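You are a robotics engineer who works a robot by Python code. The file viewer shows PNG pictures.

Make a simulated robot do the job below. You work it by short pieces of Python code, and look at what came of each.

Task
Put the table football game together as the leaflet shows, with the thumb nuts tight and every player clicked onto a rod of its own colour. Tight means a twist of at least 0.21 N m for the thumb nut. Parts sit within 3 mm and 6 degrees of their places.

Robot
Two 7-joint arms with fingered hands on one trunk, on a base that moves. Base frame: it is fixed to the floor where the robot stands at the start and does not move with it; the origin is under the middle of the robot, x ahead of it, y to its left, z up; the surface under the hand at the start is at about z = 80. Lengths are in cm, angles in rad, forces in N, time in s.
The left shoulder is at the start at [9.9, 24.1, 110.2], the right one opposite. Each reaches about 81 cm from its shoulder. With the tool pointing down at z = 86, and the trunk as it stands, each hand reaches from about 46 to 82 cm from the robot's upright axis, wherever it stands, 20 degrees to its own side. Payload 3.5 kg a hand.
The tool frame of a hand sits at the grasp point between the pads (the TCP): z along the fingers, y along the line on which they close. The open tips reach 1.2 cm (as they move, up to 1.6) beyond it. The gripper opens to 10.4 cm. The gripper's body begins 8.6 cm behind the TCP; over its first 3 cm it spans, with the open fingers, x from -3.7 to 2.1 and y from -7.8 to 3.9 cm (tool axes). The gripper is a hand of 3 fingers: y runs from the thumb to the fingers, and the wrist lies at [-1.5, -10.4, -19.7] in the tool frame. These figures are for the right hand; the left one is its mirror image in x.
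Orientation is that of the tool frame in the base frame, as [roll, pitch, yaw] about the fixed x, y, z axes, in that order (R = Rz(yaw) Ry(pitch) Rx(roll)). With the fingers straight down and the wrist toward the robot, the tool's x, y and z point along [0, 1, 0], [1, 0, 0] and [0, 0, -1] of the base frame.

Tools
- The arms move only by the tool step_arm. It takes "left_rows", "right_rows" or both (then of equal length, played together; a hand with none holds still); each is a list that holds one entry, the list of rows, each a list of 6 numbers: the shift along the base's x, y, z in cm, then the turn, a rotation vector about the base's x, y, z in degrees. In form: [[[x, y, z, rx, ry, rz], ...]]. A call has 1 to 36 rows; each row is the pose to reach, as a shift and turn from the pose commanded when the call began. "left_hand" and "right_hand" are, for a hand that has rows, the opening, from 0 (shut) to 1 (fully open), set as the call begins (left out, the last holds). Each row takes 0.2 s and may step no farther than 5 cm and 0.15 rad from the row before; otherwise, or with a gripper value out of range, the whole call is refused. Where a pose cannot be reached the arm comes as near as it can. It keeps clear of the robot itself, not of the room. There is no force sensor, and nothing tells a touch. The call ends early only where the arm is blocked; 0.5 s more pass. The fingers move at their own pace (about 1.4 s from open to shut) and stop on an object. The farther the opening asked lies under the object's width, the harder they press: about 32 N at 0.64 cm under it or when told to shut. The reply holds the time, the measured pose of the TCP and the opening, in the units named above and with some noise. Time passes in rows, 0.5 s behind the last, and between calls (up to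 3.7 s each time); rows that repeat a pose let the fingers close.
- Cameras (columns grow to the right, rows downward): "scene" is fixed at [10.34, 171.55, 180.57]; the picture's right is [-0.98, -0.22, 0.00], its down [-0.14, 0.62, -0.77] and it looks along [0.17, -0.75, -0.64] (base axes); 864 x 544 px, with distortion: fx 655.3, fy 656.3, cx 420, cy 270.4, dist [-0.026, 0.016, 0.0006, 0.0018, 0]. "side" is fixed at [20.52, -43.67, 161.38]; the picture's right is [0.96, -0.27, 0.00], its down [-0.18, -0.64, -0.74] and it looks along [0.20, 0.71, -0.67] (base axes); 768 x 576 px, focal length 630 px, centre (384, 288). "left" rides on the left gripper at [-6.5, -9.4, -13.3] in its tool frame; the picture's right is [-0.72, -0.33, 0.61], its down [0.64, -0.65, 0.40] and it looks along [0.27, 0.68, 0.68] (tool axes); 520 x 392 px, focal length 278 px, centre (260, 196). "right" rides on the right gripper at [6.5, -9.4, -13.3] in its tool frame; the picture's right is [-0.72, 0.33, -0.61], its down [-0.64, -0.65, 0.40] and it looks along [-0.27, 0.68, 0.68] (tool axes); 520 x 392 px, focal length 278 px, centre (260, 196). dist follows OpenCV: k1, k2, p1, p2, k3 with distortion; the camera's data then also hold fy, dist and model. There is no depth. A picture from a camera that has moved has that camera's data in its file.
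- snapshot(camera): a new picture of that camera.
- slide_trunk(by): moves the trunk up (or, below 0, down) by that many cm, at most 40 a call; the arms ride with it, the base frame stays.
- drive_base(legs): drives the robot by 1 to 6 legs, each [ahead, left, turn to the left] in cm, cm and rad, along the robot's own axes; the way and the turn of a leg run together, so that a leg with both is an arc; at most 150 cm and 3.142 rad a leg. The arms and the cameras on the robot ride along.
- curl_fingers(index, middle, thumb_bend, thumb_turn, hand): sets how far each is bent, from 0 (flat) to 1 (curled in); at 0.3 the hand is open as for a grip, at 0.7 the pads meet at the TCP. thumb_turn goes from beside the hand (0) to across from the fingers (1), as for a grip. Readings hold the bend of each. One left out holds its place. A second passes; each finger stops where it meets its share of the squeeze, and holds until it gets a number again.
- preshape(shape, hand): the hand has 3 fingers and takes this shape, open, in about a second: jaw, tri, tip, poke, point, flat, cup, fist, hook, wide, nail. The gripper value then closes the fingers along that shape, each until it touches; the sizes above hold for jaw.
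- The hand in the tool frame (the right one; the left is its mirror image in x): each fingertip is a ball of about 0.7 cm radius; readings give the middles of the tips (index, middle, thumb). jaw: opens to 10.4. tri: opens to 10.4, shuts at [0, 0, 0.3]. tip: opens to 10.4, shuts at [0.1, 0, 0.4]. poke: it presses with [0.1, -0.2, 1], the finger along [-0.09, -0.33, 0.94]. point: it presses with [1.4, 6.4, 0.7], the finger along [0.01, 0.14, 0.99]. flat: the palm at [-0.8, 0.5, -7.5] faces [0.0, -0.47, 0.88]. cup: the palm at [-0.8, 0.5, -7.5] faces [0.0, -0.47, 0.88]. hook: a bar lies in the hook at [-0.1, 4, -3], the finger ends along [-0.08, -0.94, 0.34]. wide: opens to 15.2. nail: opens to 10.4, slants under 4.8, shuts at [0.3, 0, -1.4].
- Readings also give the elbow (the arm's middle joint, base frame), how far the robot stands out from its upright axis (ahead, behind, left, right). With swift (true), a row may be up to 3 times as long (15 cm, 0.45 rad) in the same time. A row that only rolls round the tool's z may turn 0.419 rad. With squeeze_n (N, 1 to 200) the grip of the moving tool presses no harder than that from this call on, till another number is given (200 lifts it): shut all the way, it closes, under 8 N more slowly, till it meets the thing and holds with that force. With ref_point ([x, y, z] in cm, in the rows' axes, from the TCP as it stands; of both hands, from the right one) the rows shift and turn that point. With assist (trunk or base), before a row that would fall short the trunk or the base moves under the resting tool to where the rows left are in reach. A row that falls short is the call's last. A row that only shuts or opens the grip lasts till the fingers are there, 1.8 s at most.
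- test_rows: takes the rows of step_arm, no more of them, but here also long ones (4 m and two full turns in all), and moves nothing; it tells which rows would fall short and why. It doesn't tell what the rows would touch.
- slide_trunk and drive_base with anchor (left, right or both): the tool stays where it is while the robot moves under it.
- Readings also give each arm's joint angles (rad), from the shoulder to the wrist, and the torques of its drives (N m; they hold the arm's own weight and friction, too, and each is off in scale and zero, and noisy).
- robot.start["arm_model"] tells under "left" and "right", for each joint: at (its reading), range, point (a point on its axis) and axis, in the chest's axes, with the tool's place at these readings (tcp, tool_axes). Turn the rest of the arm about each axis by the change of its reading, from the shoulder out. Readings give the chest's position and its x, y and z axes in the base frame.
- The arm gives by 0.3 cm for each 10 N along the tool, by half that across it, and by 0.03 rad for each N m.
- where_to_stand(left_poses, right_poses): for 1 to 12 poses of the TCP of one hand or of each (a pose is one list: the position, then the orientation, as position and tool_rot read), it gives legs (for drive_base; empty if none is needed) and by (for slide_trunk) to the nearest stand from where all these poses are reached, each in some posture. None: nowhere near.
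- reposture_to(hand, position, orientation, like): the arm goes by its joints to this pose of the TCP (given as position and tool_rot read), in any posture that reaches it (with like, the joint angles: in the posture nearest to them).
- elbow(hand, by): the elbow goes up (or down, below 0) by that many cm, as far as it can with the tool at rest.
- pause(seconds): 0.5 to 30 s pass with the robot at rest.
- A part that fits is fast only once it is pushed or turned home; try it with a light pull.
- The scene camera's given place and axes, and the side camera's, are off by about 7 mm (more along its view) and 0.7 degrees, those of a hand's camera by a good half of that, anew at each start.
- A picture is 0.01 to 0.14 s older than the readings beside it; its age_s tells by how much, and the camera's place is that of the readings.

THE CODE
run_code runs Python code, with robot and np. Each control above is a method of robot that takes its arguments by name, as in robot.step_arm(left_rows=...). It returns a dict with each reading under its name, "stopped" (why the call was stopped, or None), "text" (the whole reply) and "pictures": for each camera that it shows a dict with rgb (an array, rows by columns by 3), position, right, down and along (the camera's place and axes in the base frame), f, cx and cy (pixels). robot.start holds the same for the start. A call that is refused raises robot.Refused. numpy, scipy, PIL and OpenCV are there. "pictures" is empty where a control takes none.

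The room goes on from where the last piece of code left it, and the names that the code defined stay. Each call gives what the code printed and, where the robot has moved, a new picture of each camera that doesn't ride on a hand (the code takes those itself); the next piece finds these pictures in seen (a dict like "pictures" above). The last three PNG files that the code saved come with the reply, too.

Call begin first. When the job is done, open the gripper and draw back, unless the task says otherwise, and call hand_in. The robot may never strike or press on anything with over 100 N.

Request:
begin()

```text
The code runs in /workdir/runs/start0.
time: 0.0
left_position: [34.58, 45.03, 112.33]
left_tool_rot: [3.141, 0.0, 1.57]
left_gripper_width: 10.38
left_shape: jaw
left_bend: [0.3, 0.3, 0.3, 0.97]
left_fingertips: [[-0.56, 5.74, 0.22], [1.14, 5.89, 0.43], [-0.03, -5.91, 0.21]]
left_joint angles: [0.29, 1.426, 0.993, 2.077, 1.665, -1.986, 0.421]
left_joint torques: [2.95, 10.24, 3.41, -1.23, -0.18, 0.51, 0.12]
left_elbow: [11.79, 53.98, 108.53]
right_position: [43.41, 7.29, 105.71]
right_tool_rot: [3.14, 0.0, 1.568]
right_gripper_width: 10.36
right_shape: jaw
right_bend: [0.3, 0.3, 0.3, 0.97]
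right_fingertips: [[0.55, 5.85, 0.3], [-1.04, 5.89, 0.42], [-0.01, -5.88, 0.13]]
right_joint angles: [1.986, -0.035, -1.22, 1.803, -1.967, 1.998, -1.471]
right_joint torques: [16.1, 1.56, 5.59, -0.26, -0.21, -0.08, 0.11]
right_elbow: [39.16, -20.33, 116.86]
trunk travel left (down, up): [-20.0, 55.4]
robot x, y, heading: [0.27, 0.18, -0.003]
stands out: [51.0, 24.0, 60.6, 29.9]
chest position: [8.0, -0.01, 110.63]
chest axes: [[0.9752, 0.0, -0.2213], [0.0, 1.0, 0.0], [0.2213, 0.0, 0.9752]]
at 0 s; pictures: scene, side
```

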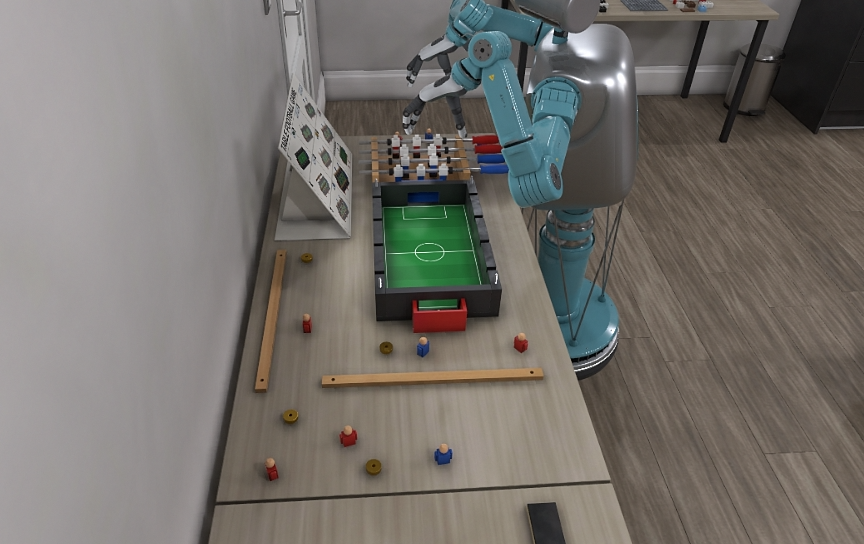

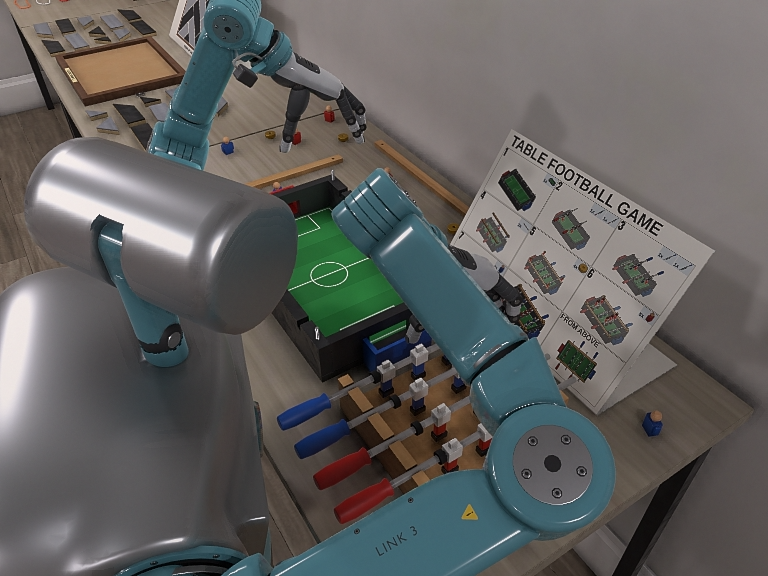

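```python
import os, json
from PIL import Image
print(os.getcwd(), os.listdir('.'))
s=robot.start
print([k for k in s.keys()])
print(s['arm_model'])
for c,p in s['pictures'].items():
    print(c,{k:v for k,v in p.items() if k!='rgb'})
for c in ['left','right']:
    r=robot.snapshot(camera=c)
    p=r['pictures'][c]
    print(c,{k:v for k,v in p.items() if k!='rgb'})
    Image.fromarray(p['rgb']).resize((1040,784),Image.LANCZOS).save(f'{c}.png')
im=Image.fromarray(s['pictures']['side']['rgb']).crop((430,110,730,430)).resize((1200,1280),Image.LANCZOS); im.save('leaf.png')
```

```text
/workdir/runs/start0 ['now.json', '.link', '.new', '.mark', '.shown', 'printed.txt', 'pics']
['stopped', 'text', 'time', 'left_position', 'left_tool_rot', 'left_gripper_width', 'left_shape', 'left_bend', 'left_fingertips', 'left_joint angles', 'left_joint torques', 'left_elbow', 'right_position', 'right_tool_rot', 'right_gripper_width', 'right_shape', 'right_bend', 'right_fingertips', 'right_joint angles', 'right_joint torques', 'right_elbow', 'trunk travel left (down, up)', 'robot x, y, heading', 'stands out', 'chest position', 'chest axes', 'pictures', 'arm_model']
{'left': {'at': [0.28972, 1.42628, 0.99239, 2.07659, 1.66452, -1.98566, 0.4208], 'range': [[-1.15192, 2.96706], [-0.40143, 2.56563], [-2.56563, 2.56563], [0.03491, 2.51327], [-2.86234, 2.86234], [-2.00713, 2.00713], [-3.00197, 3.00197]], 'point': [[2.0, 17.35, 0.0], [2.0, 24.05, 0.0], [2.37, 33.01, -1.25], [4.07, 54.24, -1.43], [6.63, 53.57, 7.55], [11.01, 46.49, 24.55], [15.21, 46.49, 21.0]], 'axis': [[0.0, -1.0, 0.0], [0.9583, 0.0, 0.2857], [-0.0411, -0.9896, 0.138], [0.957, -0.0787, -0.2792], [-0.2313, 0.3739, -0.8982], [-0.264, -0.9127, -0.312], [-0.7637, 0.0002, 0.6455]], 'slides': [False, False, False, False, False, False, False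], 'tcp': [25.56, 44.97, 7.63], 'tool_axes': [[0.0003, 1.0, 0.0], [0.9752, -0.0003, 0.2215], [0.2215, 0.0, -0.9752]]}, 'right': {'at': [1.98636, -0.03473, -1.22051, 1.80362, -1.96716, 1.9991, -1.47166], 'range': [[-1.15192, 2.96706], [-0.40143, 2.56563], [-2.56563, 2.56563], [0.03491, 2.51327], [-2.86234, 2.86234], [-2.00713, 2.00713], [-3.00197, 3.00197]], 'point': [[2.0, -17.35, 0.0], [2.0, -24.05, 0.0], [10.27, -23.74, 3.65], [29.09, -20.31, 13.03], [28.2, -11.52, 16.14], [21.1, 5.62, 19.92], [25.3, 5.62, 16.36]], 'axis': [[0.0, -1.0, 0.0], [0.4038, 0.0, -0.9149], [0.9143, 0.0348, 0.4035], [-0.3683, -0.3429, 0.8641], [-0.3748, 0.9054, 0.1995], [-0.6426, -0.0986, -0.7598], [0.7636, -0.0003, -0.6457]], 'slides': [False, False, False, False, False, False, False], 'tcp': [35.65, 7.13, 2.99], 'tool_axes': [[0.0004, 1.0, 0.0001], [0.9752, -0.0005, 0.2212], [0.2212, 0.0, -0.9752]]}}
scene {'position': array([ 10.34, 171.55, 180.57]), 'right': array([-0.9758, -0.2185,  0.    ]), 'down': array([-0.1395,  0.623 , -0.7697]), 'along': array([ 0.1682, -0.7511, -0.6384]), 'f': 655.3, 'cx': 420.0, 'cy': 270.4, 'fy': 656.3, 'dist': array([-0.026 ,  0.016 ,  0.0006,  0.0018,  0.    ]), 'model': 'radial', 'age_s': 0.034}
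right {'position': array([ 33.98,  13.68, 118.97]), 'right': array([ 0.3253, -0.7204,  0.6126]), 'down': array([-0.655 , -0.6389, -0.4036]), 'along': array([ 0.6821, -0.27  , -0.6797]), 'f': 277.7, 'cx': 260.0, 'cy': 196.0, 'age_s': 0.046}
left {'position': array([ 25.17,  38.37, 125.61]), 'right': array([-0.3249, -0.7197, -0.6137]), 'down': array([-0.6537,  0.6398, -0.4042]), 'along': array([ 0.6835,  0.2697, -0.6783]), 'f': 277.7, 'cx': 260.0, 'cy': 196.0, 'age_s': 0.044}
side {'position': array([ 20.52, -43.67, 161.38]), 'right': array([ 0.9621, -0.2728,  0.    ]), 'down': array([-0.1826, -0.6441, -0.7429]), 'along': array([ 0.2026,  0.7147, -0.6694]), 'f': 630.5, 'cx': 384.0, 'cy': 288.0, 'age_s': 0.037}
left {'position': array([ 25.17,  38.37, 125.61]), 'right': array([-0.3249, -0.7197, -0.6137]), 'down': array([-0.6537,  0.6398, -0.4042]), 'along': array([ 0.6835,  0.2697, -0.6783]), 'f': 277.7, 'cx': 260.0, 'cy': 196.0, 'age_s': 0.044}
right {'position': array([ 33.98,  13.68, 118.97]), 'right': array([ 0.3253, -0.7204,  0.6126]), 'down': array([-0.655 , -0.6389, -0.4036]), 'along': array([ 0.6821, -0.27  , -0.6797]), 'f': 277.7, 'cx': 260.0, 'cy': 196.0, 'age_s': 0.046}
at 0 s; pictures: left.png, right.png, leaf.png
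```

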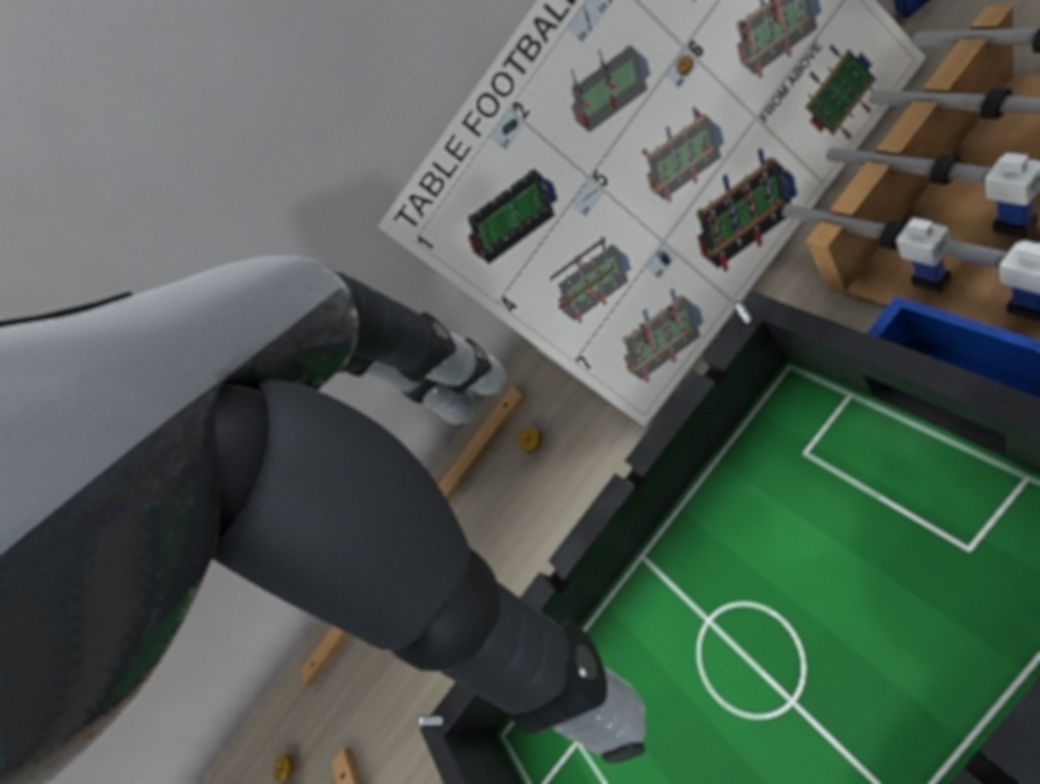

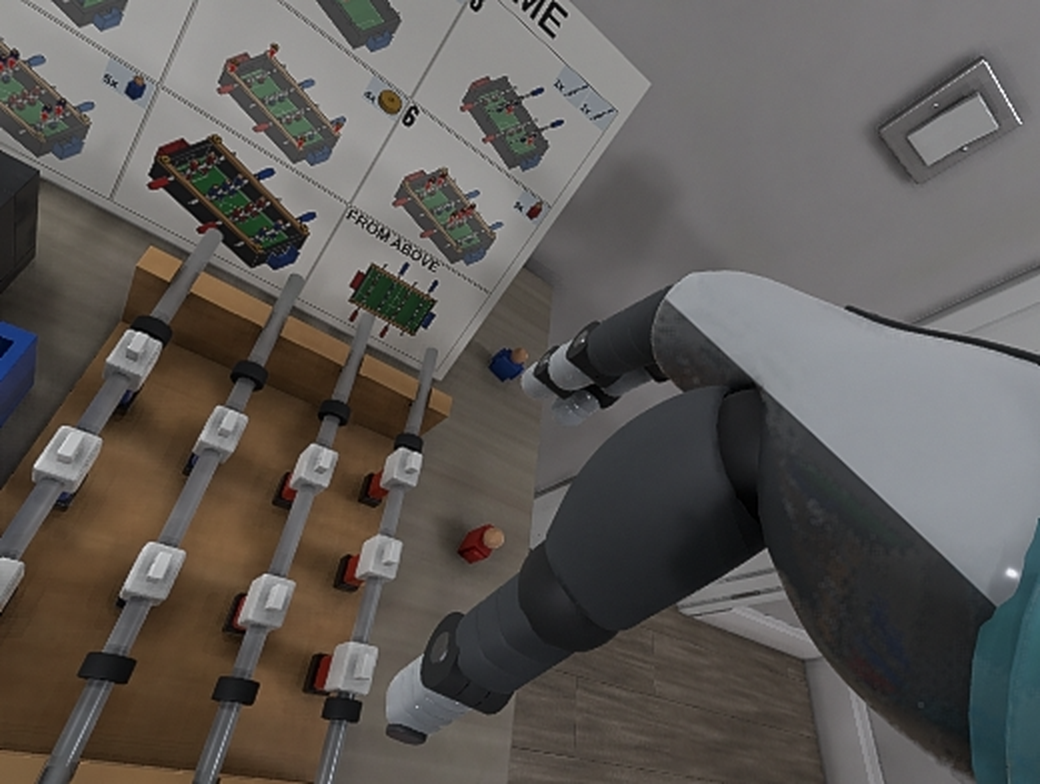

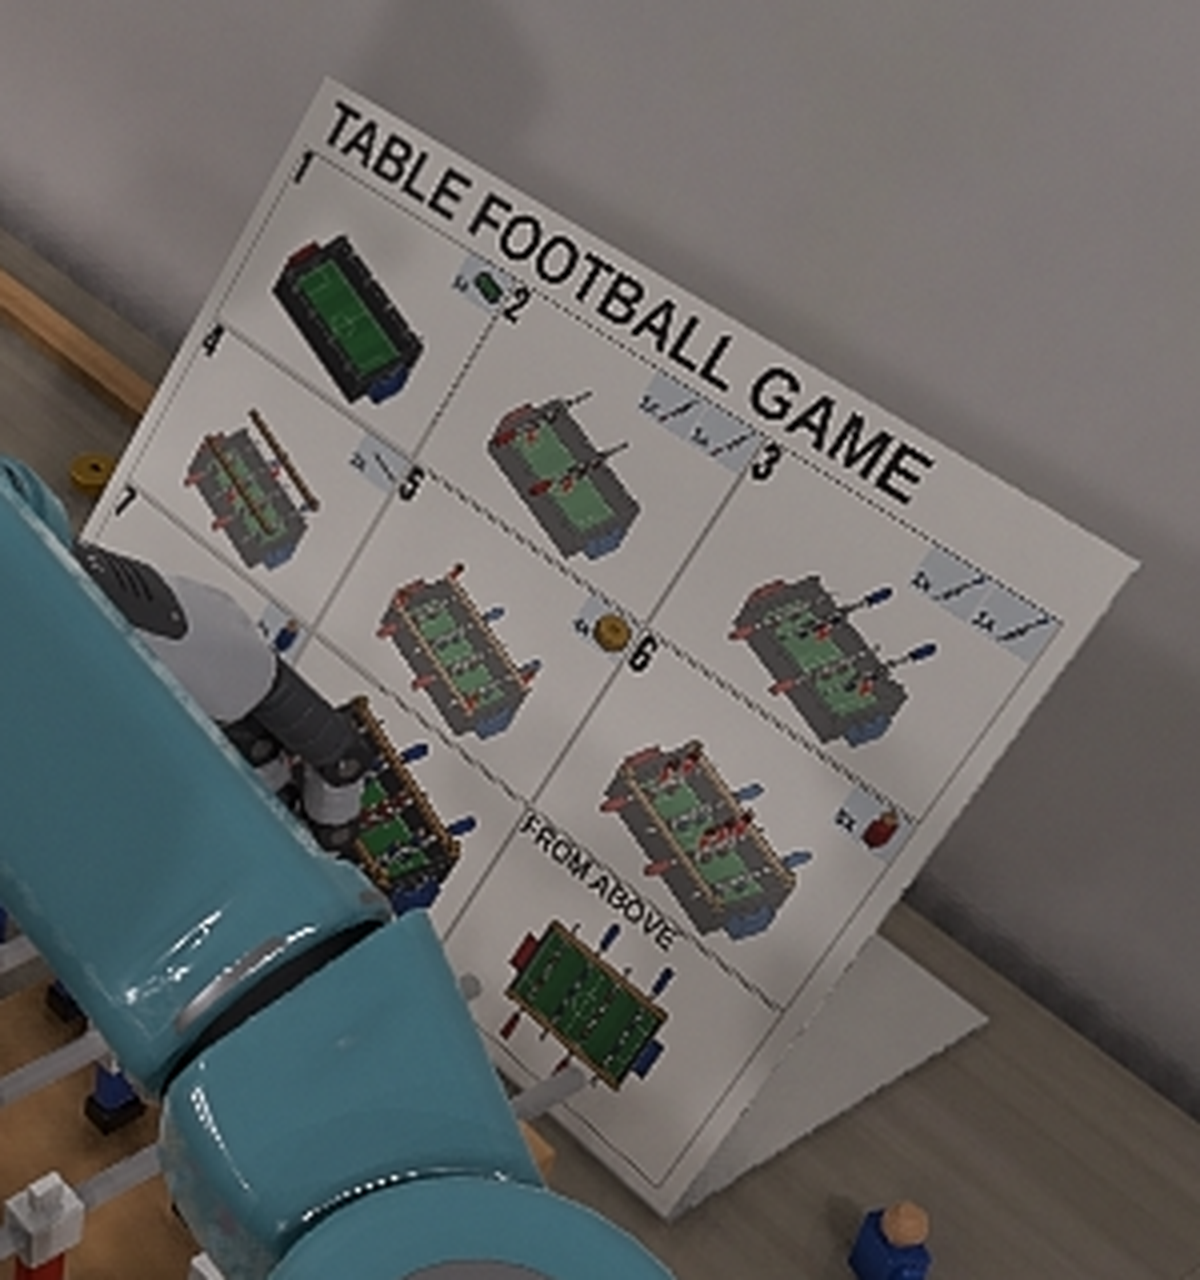

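```python
lib = r'''
import numpy as np, cv2, time
from PIL import Image, ImageDraw
from scipy.spatial.transform import Rotation as Rot
np.set_printoptions(precision=2, suppress=True, linewidth=160)
A=lambda *a: np.array(a if len(a)>1 else a[0],float)
def unit(v): v=np.array(v,float); return v/np.linalg.norm(v)
def rpy2R(r): return Rot.from_euler('xyz',r).as_matrix()
def R2rpy(R): return Rot.from_matrix(R).as_euler('xyz')
def rv(ax,deg): return Rot.from_rotvec(unit(ax)*np.radians(deg)).as_matrix()
def Rz(d): return rv([0,0,1],d)
def Ry(d): return rv([0,1,0],d)
def Rx(d): return rv([1,0,0],d)
R0=np.array([[0,1,0],[1,0,0],[0,0,-1.]])
def camR(p): return np.array([p['right'],p['down'],p['along']],float)
def camK(p): return np.array([[p['f'],0,p['cx']],[0,p.get('fy',p['f']),p['cy']],[0,0,1.]])
def ray(p,uv):
    d=p.get('dist',None)
    n=cv2.undistortPoints(np.array([[uv]],float),camK(p),None if d is None else np.array(d,float))[0,0]
    return np.array(p['position'],float), unit(camR(p).T@np.array([n[0],n[1],1]))
def onz(p,uv,z):
    o,d=ray(p,uv); return o+d*(z-o[2])/d[2]
def proj(p,X):
    X=np.atleast_2d(np.array(X,float))
    Y=(X-np.array(p['position']))@camR(p).T
    d=p.get('dist',None)
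    u,_=cv2.projectPoints(Y,np.zeros(3),np.zeros(3),camK(p),None if d is None else np.array(d,float))
    u=u[:,0]
    return u[0] if len(u)==1 else u
def tri(obs):
    M=np.zeros((3,3));b=np.zeros(3);rs=[]
    for p,uv in obs:
        o,d=ray(p,uv);P=np.eye(3)-np.outer(d,d);M+=P;b+=P@o;rs.append((o,P))
    X=np.linalg.solve(M,b)
    return X,np.array([np.linalg.norm(P@(X-o)) for o,P in rs])
def crop(p,box,s,name,grid=0,marks=None,gain=1.0):
    rgb=p['rgb'] if isinstance(p,dict) else p
    if gain!=1: rgb=(255*(rgb/255.)**(1/gain)).astype(np.uint8)
    box=[int(round(b)) for b in box]
    im=Image.fromarray(rgb).crop(box).resize((int((box[2]-box[0])*s),int((box[3]-box[1])*s)),Image.BICUBIC)
    d=ImageDraw.Draw(im)
    if grid:
        for x in range((box[0]//grid+1)*grid,box[2],grid):
            X=(x+.5-box[0])*s; d.line([(X,0),(X,8)],fill=(255,255,0)); d.text((X+2,8),str(x),fill=(255,255,0))
        for y in range((box[1]//grid+1)*grid,box[3],grid):
            Y=(y+.5-box[1])*s; d.line([(0,Y),(8,Y)],fill=(255,255,0)); d.text((10,Y-4),str(y),fill=(255,255,0))
    if marks is not None:
        for u in np.atleast_2d(marks):
            X=(u[0]+.5-box[0])*s;Y=(u[1]+.5-box[1])*s
            d.line([(X-4,Y),(X+4,Y)],fill=(255,0,255));d.line([(X,Y-4),(X,Y+4)],fill=(255,0,255))
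    if name: im.save(name)
    return im
'''
open('lib.py','w').write(lib); exec(lib)
S0=robot.start['pictures']['scene']; D0=robot.start['pictures']['side']
crop(S0,(240,110,570,350),4,'a.png',grid=20)
crop(S0,(230,300,570,500),4,'b.png',grid=20)
for n,uv in dict(boxNL=(376,320),boxNR=(499,316),goal=(440,331),nut1=(307,258),nut2=(386,348),nut3=(290,416),nut4=(373,467),r1=(307,331),r2=(521,350),r3=(349,443),r4=(271,477),b1=(423,355),b2=(443,462),bar1a=(281,252),bar1b=(261,389),bar2a=(322,381),bar2b=(543,374),tabledge=(610,482),tab2=(217,503),leafL=(351,237),leafL2=(276,239)).items():
    print(n,onz(S0,uv,80))
for n,uv in dict(leafR=(598,414),blue=(652,432),boxc=(322,381)).items(): print(n,onz(D0,uv,80))
print(tri([(S0,(429.5,252)),(D0,(329,273.5))]))
print(tri([(S0,(293,80)),(D0,(713,251))]))
print(tri([(S0,(279,150)),(D0,(512,129))]))
```

```text
boxNL [42.57 72.03 80.  ]
boxNR [16.29 64.83 80.  ]
goal [28.14 72.29 80.  ]
nut1 [65.06 54.64 80.  ]
nut2 [38.24 79.72 80.  ]
nut3 [ 51.51 100.86  80.  ]
nut4 [ 33.09 108.12  80.  ]
r1 [56.25 78.61 80.  ]
r2 [10.46 74.08 80.  ]
r3 [ 38.74 104.22  80.  ]
r4 [ 49.94 114.02  80.  ]
b1 [30.22 79.96 80.  ]
b2 [ 21.2  104.39  80.  ]
bar1a [72.24 53.79 80.  ]
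bar1b [59.54 95.91 80.  ]
bar2a [48.42 91.28 80.  ]
bar2b [ 5.44 79.74 80.  ]
tabledge [ -7.83 102.04  80.  ]
tab2 [ 56.94 120.76  80.  ]
leafL [57.03 44.02 80.  ]
leafL2 [75.53 49.01 80.  ]
leafR [69.54  5.42 80.  ]
blue [75.79  0.13 80.  ]
boxc [28.99 23.87 80.  ]
(array([35.55, 48.12, 81.91]), array([0.06, 0.06]))
(array([ 83.1 ,  10.06, 105.86]), array([0.58, 0.58]))
(array([ 70.76,  49.53, 106.62]), array([0.14, 0.14]))
at 0 s; pictures: a.png, b.png
```

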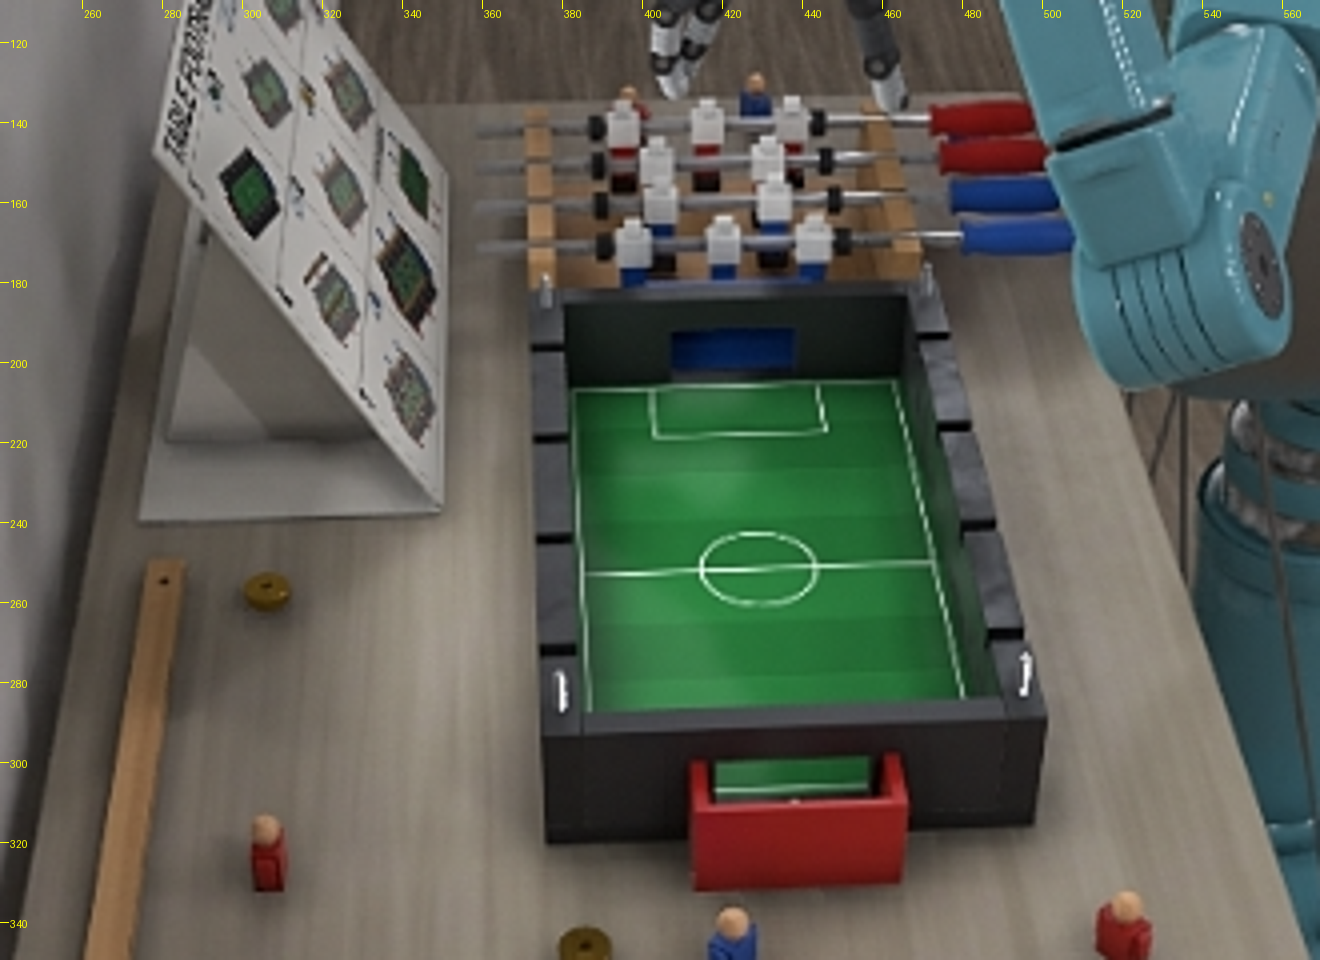

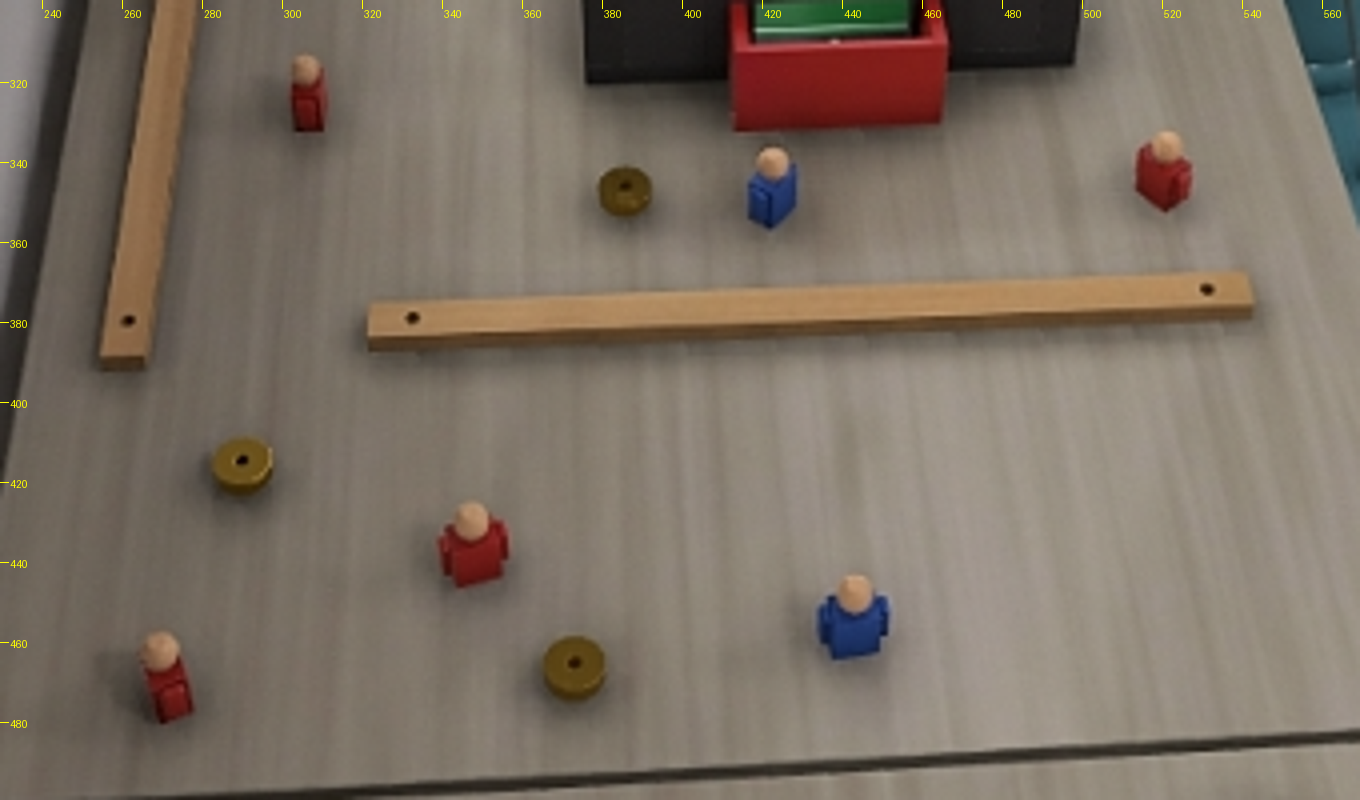

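```python
lib2=r'''
ST={}
CMD={}
LOG=[]
def upd(r):
    for k,v in r.items():
        if k not in('pictures','text'): ST[k]=v
    return r
def meas(h): return np.array(ST[h+'_position'],float), rpy2R(ST[h+'_tool_rot'])
def sync(h=None):
    for k in ([h] if h else ['left','right']): CMD[k]=meas(k)
def mkrows(p0,Ra,way,step,ang):
    rows=[];pc,Rc=p0,Ra
    for w in way:
        p,R=w[0],w[1]
        p=pc if p is None else np.array(p,float); R=Rc if R is None else R
        st=w[2] if len(w)>2 else step
        dr=Rot.from_matrix(R@Rc.T).as_rotvec()
        n=max(1,int(np.ceil(max(np.linalg.norm(p-pc)/st,np.linalg.norm(dr)/ang)-1e-6)))
        for i in range(1,n+1):
            rows.append((pc+(p-pc)*i/n,Rot.from_rotvec(dr*i/n).as_matrix()@Rc))
        pc,Rc=p,R
    return rows
def rel(rows,p0,Ra): return [[float(x) for x in np.r_[p-p0,np.degrees(Rot.from_matrix(R@Ra.T).as_rotvec())]] for p,R in rows]
def test(h,way,step=30,ang=0.6):
    p0,Ra=CMD[h]
    r=robot.test_rows(**{h+'_rows':[rel(mkrows(p0,Ra,way,step,ang),p0,Ra)]})
    return r['text']
def show(h):
    p,R=meas(h);pc,Rc=CMD[h]
    print(h,'p',p,'err',p-pc,'rerr',np.degrees(Rot.from_matrix(R@Rc.T).as_rotvec()),'w',ST[h+'_gripper_width'],'q',ST[h+'_joint angles'])
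def path(h,way,g=None,step=3.5,ang=0.12,sq=None,hold=0,quiet=False,**kw):
    rows=mkrows(*CMD[h],way,step,ang)
    rows+= [rows[-1]]*hold
    while rows:
        ch,rows=rows[:36],rows[36:]
        a={h+'_rows':[rel(ch,*CMD[h])]}
        if g is not None: a[h+'_hand']=float(g); g=None
        if sq is not None: a['squeeze_n']=sq
        r=upd(robot.step_arm(**a,**kw)); LOG.append(r['text'])
        CMD[h]=ch[-1]
        if r['stopped']:
            print('STOPPED',r['stopped']); show(h); sync(h); return r
    if not quiet: show(h)
    return r
def go(h,p=None,R=None,**kw): return path(h,[(p,R)],**kw)
def mv(h,d,**kw): return path(h,[(CMD[h][0]+np.array(d,float),None)],**kw)
def grip(h,g,sq=None,**kw): return path(h,[(None,None)],g=g,sq=sq,**kw)
def snap(c):
    r=robot.snapshot(camera=c); upd(r); p=dict(r['pictures'][c])
    if c in('left','right'):
        p['tcp']=meas(c); p['tips']=np.array(ST[c+'_fingertips']); p['cam']=c
    return p
def save(p,name,s=2,**kw):
    H,W=p['rgb'].shape[:2]; return crop(p,(0,0,W,H),s,name,**kw)
CAMP={'right':A(6.5,-9.4,-13.3),'left':A(-6.5,-9.4,-13.3)}
CAMA={'right':unit([-.27,.68,.68]),'left':unit([.27,.68,.68])}
def lookpose(h,target,R,dist):
    return np.array(target,float)-R@CAMA[h]*dist-R@CAMP[h]
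'''
open('lib2.py','w').write(lib2); exec(lib2)
upd(robot.start); sync()
LTR=A(83.1,10.06,105.86);LTL=A(70.76,49.53,106.62);LBL=A(57.0,44.0,80);LBR=A(69.5,5.4,80)
def leaf(u,v): return (LTL*(1-u)+LTR*u)*(1-v)+(LBL*(1-u)+LBR*u)*v
nl=unit(np.cross(LBL-LTL,LTR-LTL));print(nl)
R=Rz(30)@Ry(-15)@R0
p=lookpose('right',leaf(.65,.4),R,27);print(p,R@CAMA['right'])
for t in [[0.6,5.9,1],[-1.1,5.9,1],[0,-6,1]]:
    X=p+R@A(t);print(X,(X-LTL)@nl)
print(test('right',[(p,R)]))
```

```text
[-0.83 -0.27  0.49]
[64.27 17.59 98.26] [ 0.86  0.18 -0.48]
[69.13 21.08 98.82] 5.230296124109556
[69.98 19.61 98.82] 4.920000317466947
[59.47 14.82 95.74] 13.450216851295373
every row is in reach
right fingertips at the last pose, as now bent (base frame): [[68.9, 20.8, 99.4], [69.8, 19.4, 99.3], [59.4, 14.6, 96.5]]
at 0 s; pictures: scene, side
```

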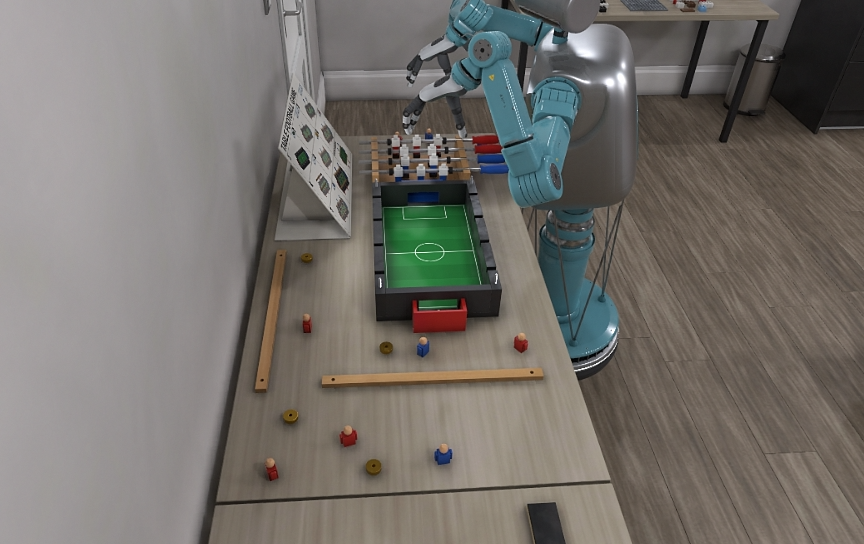

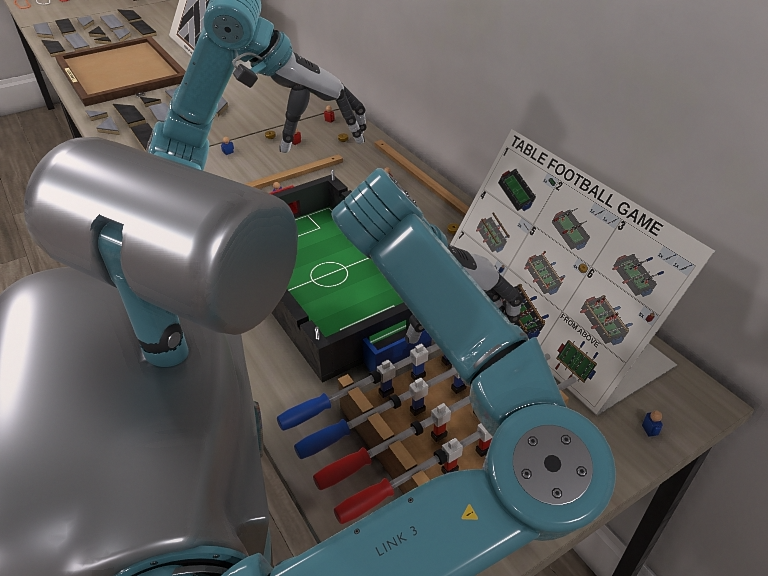

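```python
def upright(p,corners,name,W=1640,H=1200,box=None):
    uv=proj(p,corners).astype(np.float32)
    M=cv2.getPerspectiveTransform(np.float32([[0,0],[W,0],[W,H],[0,H]]),uv)
    im=cv2.warpPerspective(p['rgb'],M,(W,H),flags=cv2.INTER_CUBIC|cv2.WARP_INVERSE_MAP)
    im=(255*(im/255.)**0.7).astype(np.uint8)
    Image.fromarray(im).save(name)
R=Rz(16)@Ry(-15)@R0
go('right',A(65,15,103),R,g=0.5)
p1=snap('right');save(p1,'a.png')
upright(p1,[LTL,LTR,LBR,LBL],'b.png')
```

```text
right p [ 64.86  14.74 103.04] err [-0.14 -0.26  0.04] rerr [-0.32  0.28  0.11] w 5.12 q [2.023, -0.187, -1.573, 1.009, -2.121, 1.14, -2.075]
at 2 s; pictures: scene, side, a.png, b.png
```

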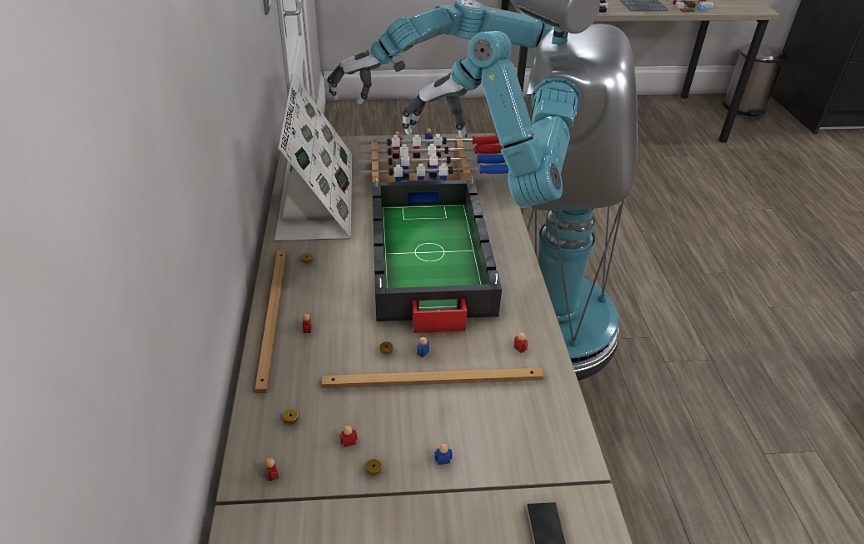

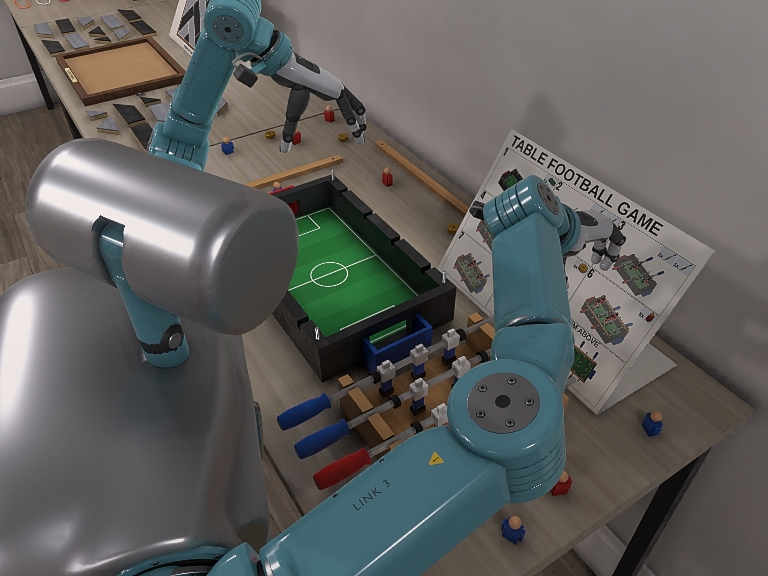

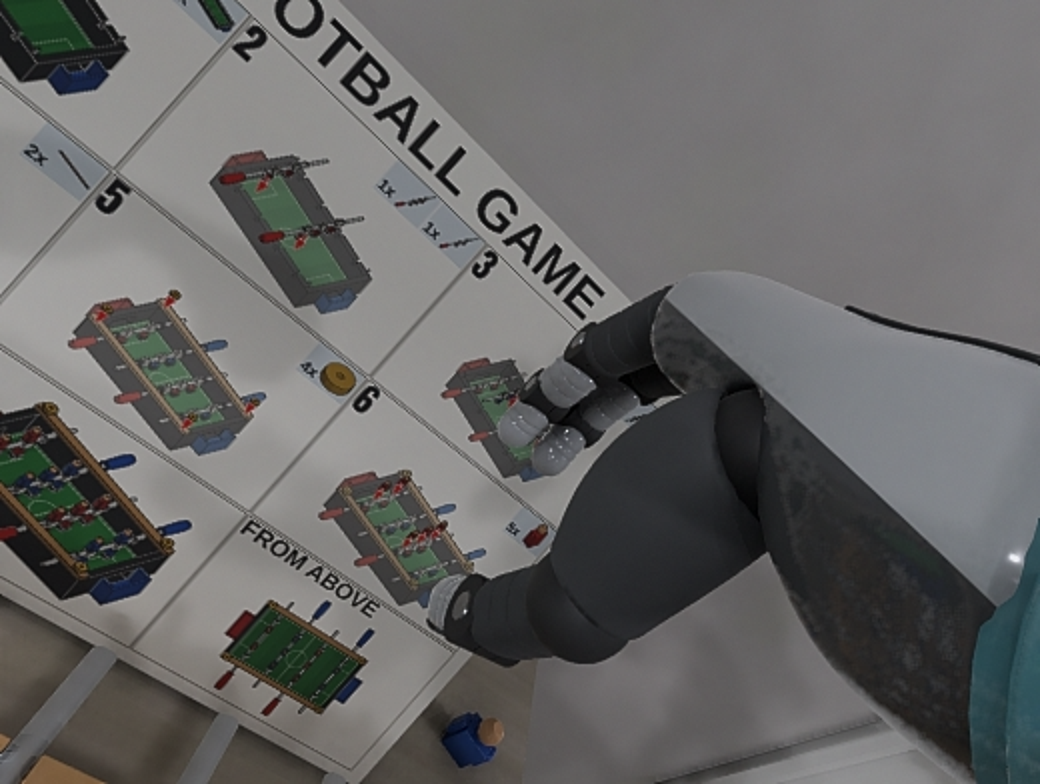

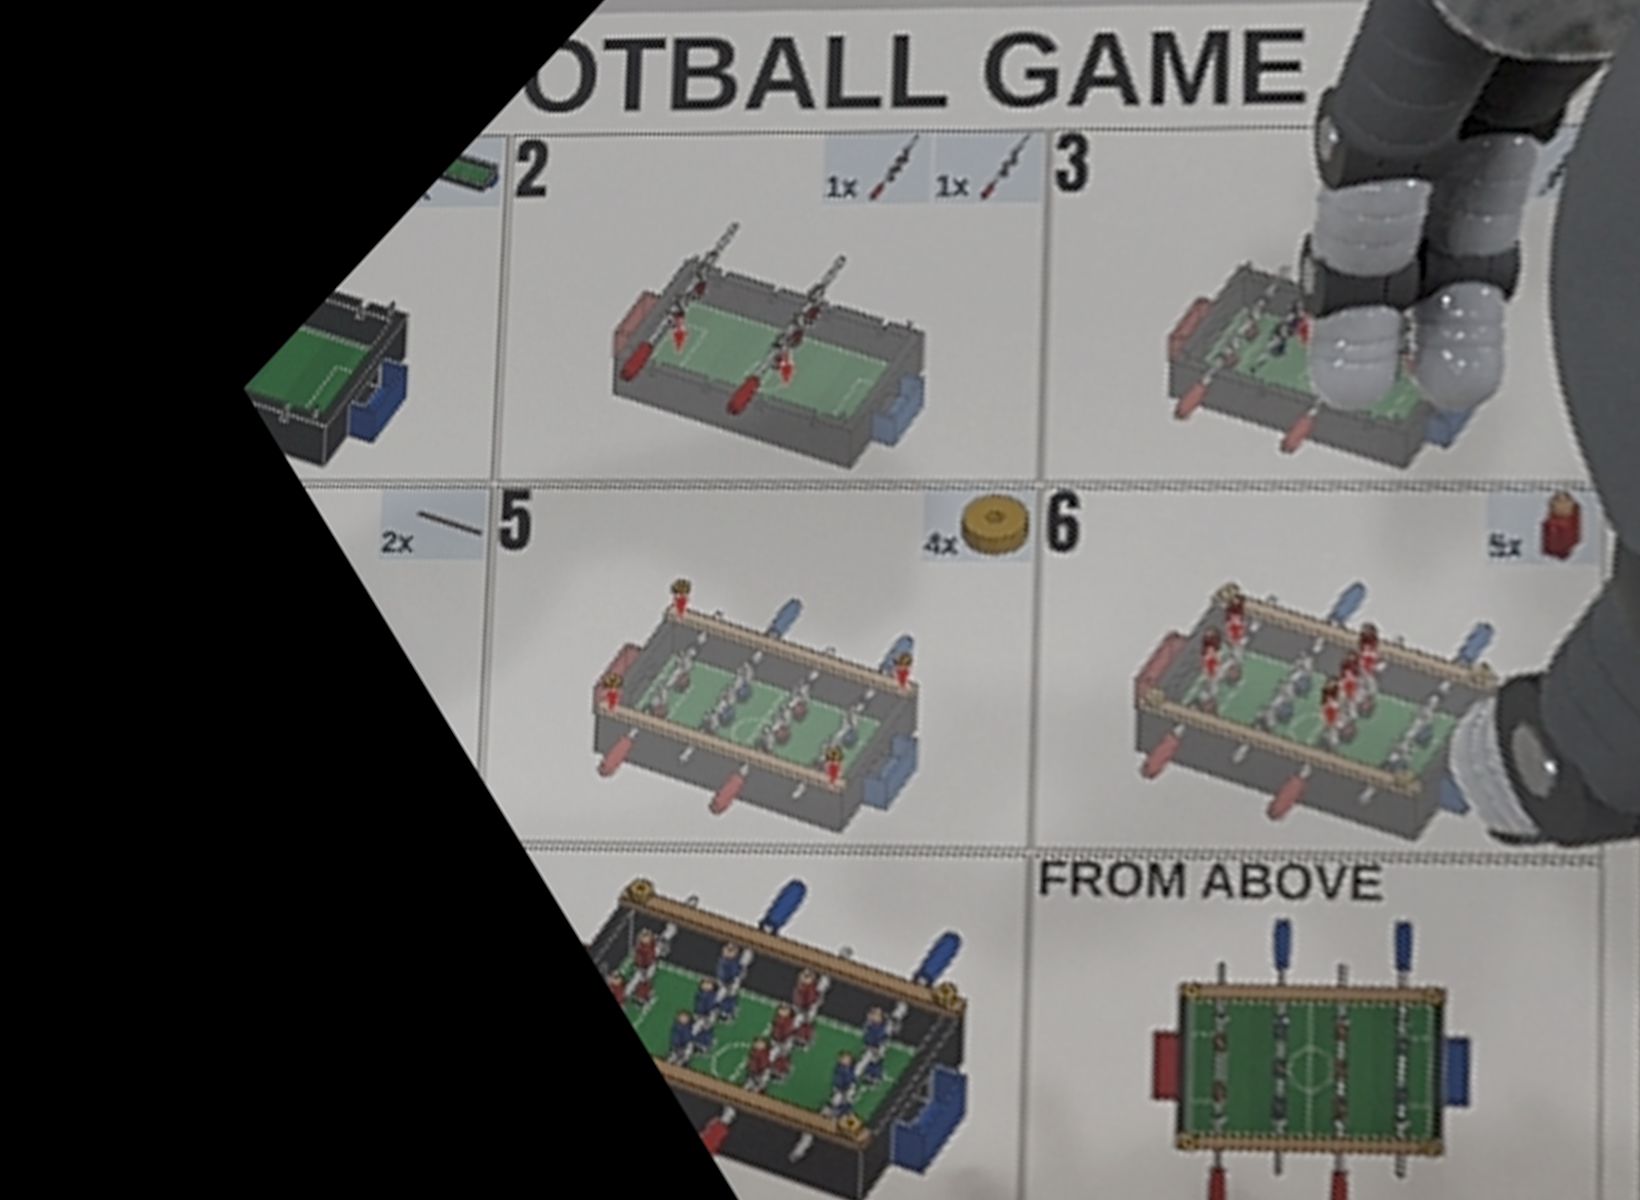

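```python
go('right',A(67,7,101),Rz(16)@Ry(-15)@R0)
p2=snap('right');upright(p2,[LTL,LTR,LBR,LBL],'a.png')
path('right',[(A(60,12,101),None),(A(56,26,100),Rz(25)@Ry(-15)@R0)])
p3=snap('right');upright(p3,[LTL,LTR,LBR,LBL],'b.png');save(p3,'c.png')
```

```text
right p [ 67.15   6.92 100.95] err [ 0.15 -0.08 -0.05] rerr [-0.18  0.02  0.05] w 5.12 q [1.984, 0.073, -1.606, 1.253, -2.154, 1.089, -2.059]
right p [ 56.19  25.36 100.01] err [ 0.19 -0.64  0.01] rerr [-0.12  0.4  -0.01] w 5.13 q [2.002, -0.41, -1.593, 1.002, -2.159, 1.126, -1.977]
at 5 s; pictures: scene, side, a.png, b.png, c.png
```

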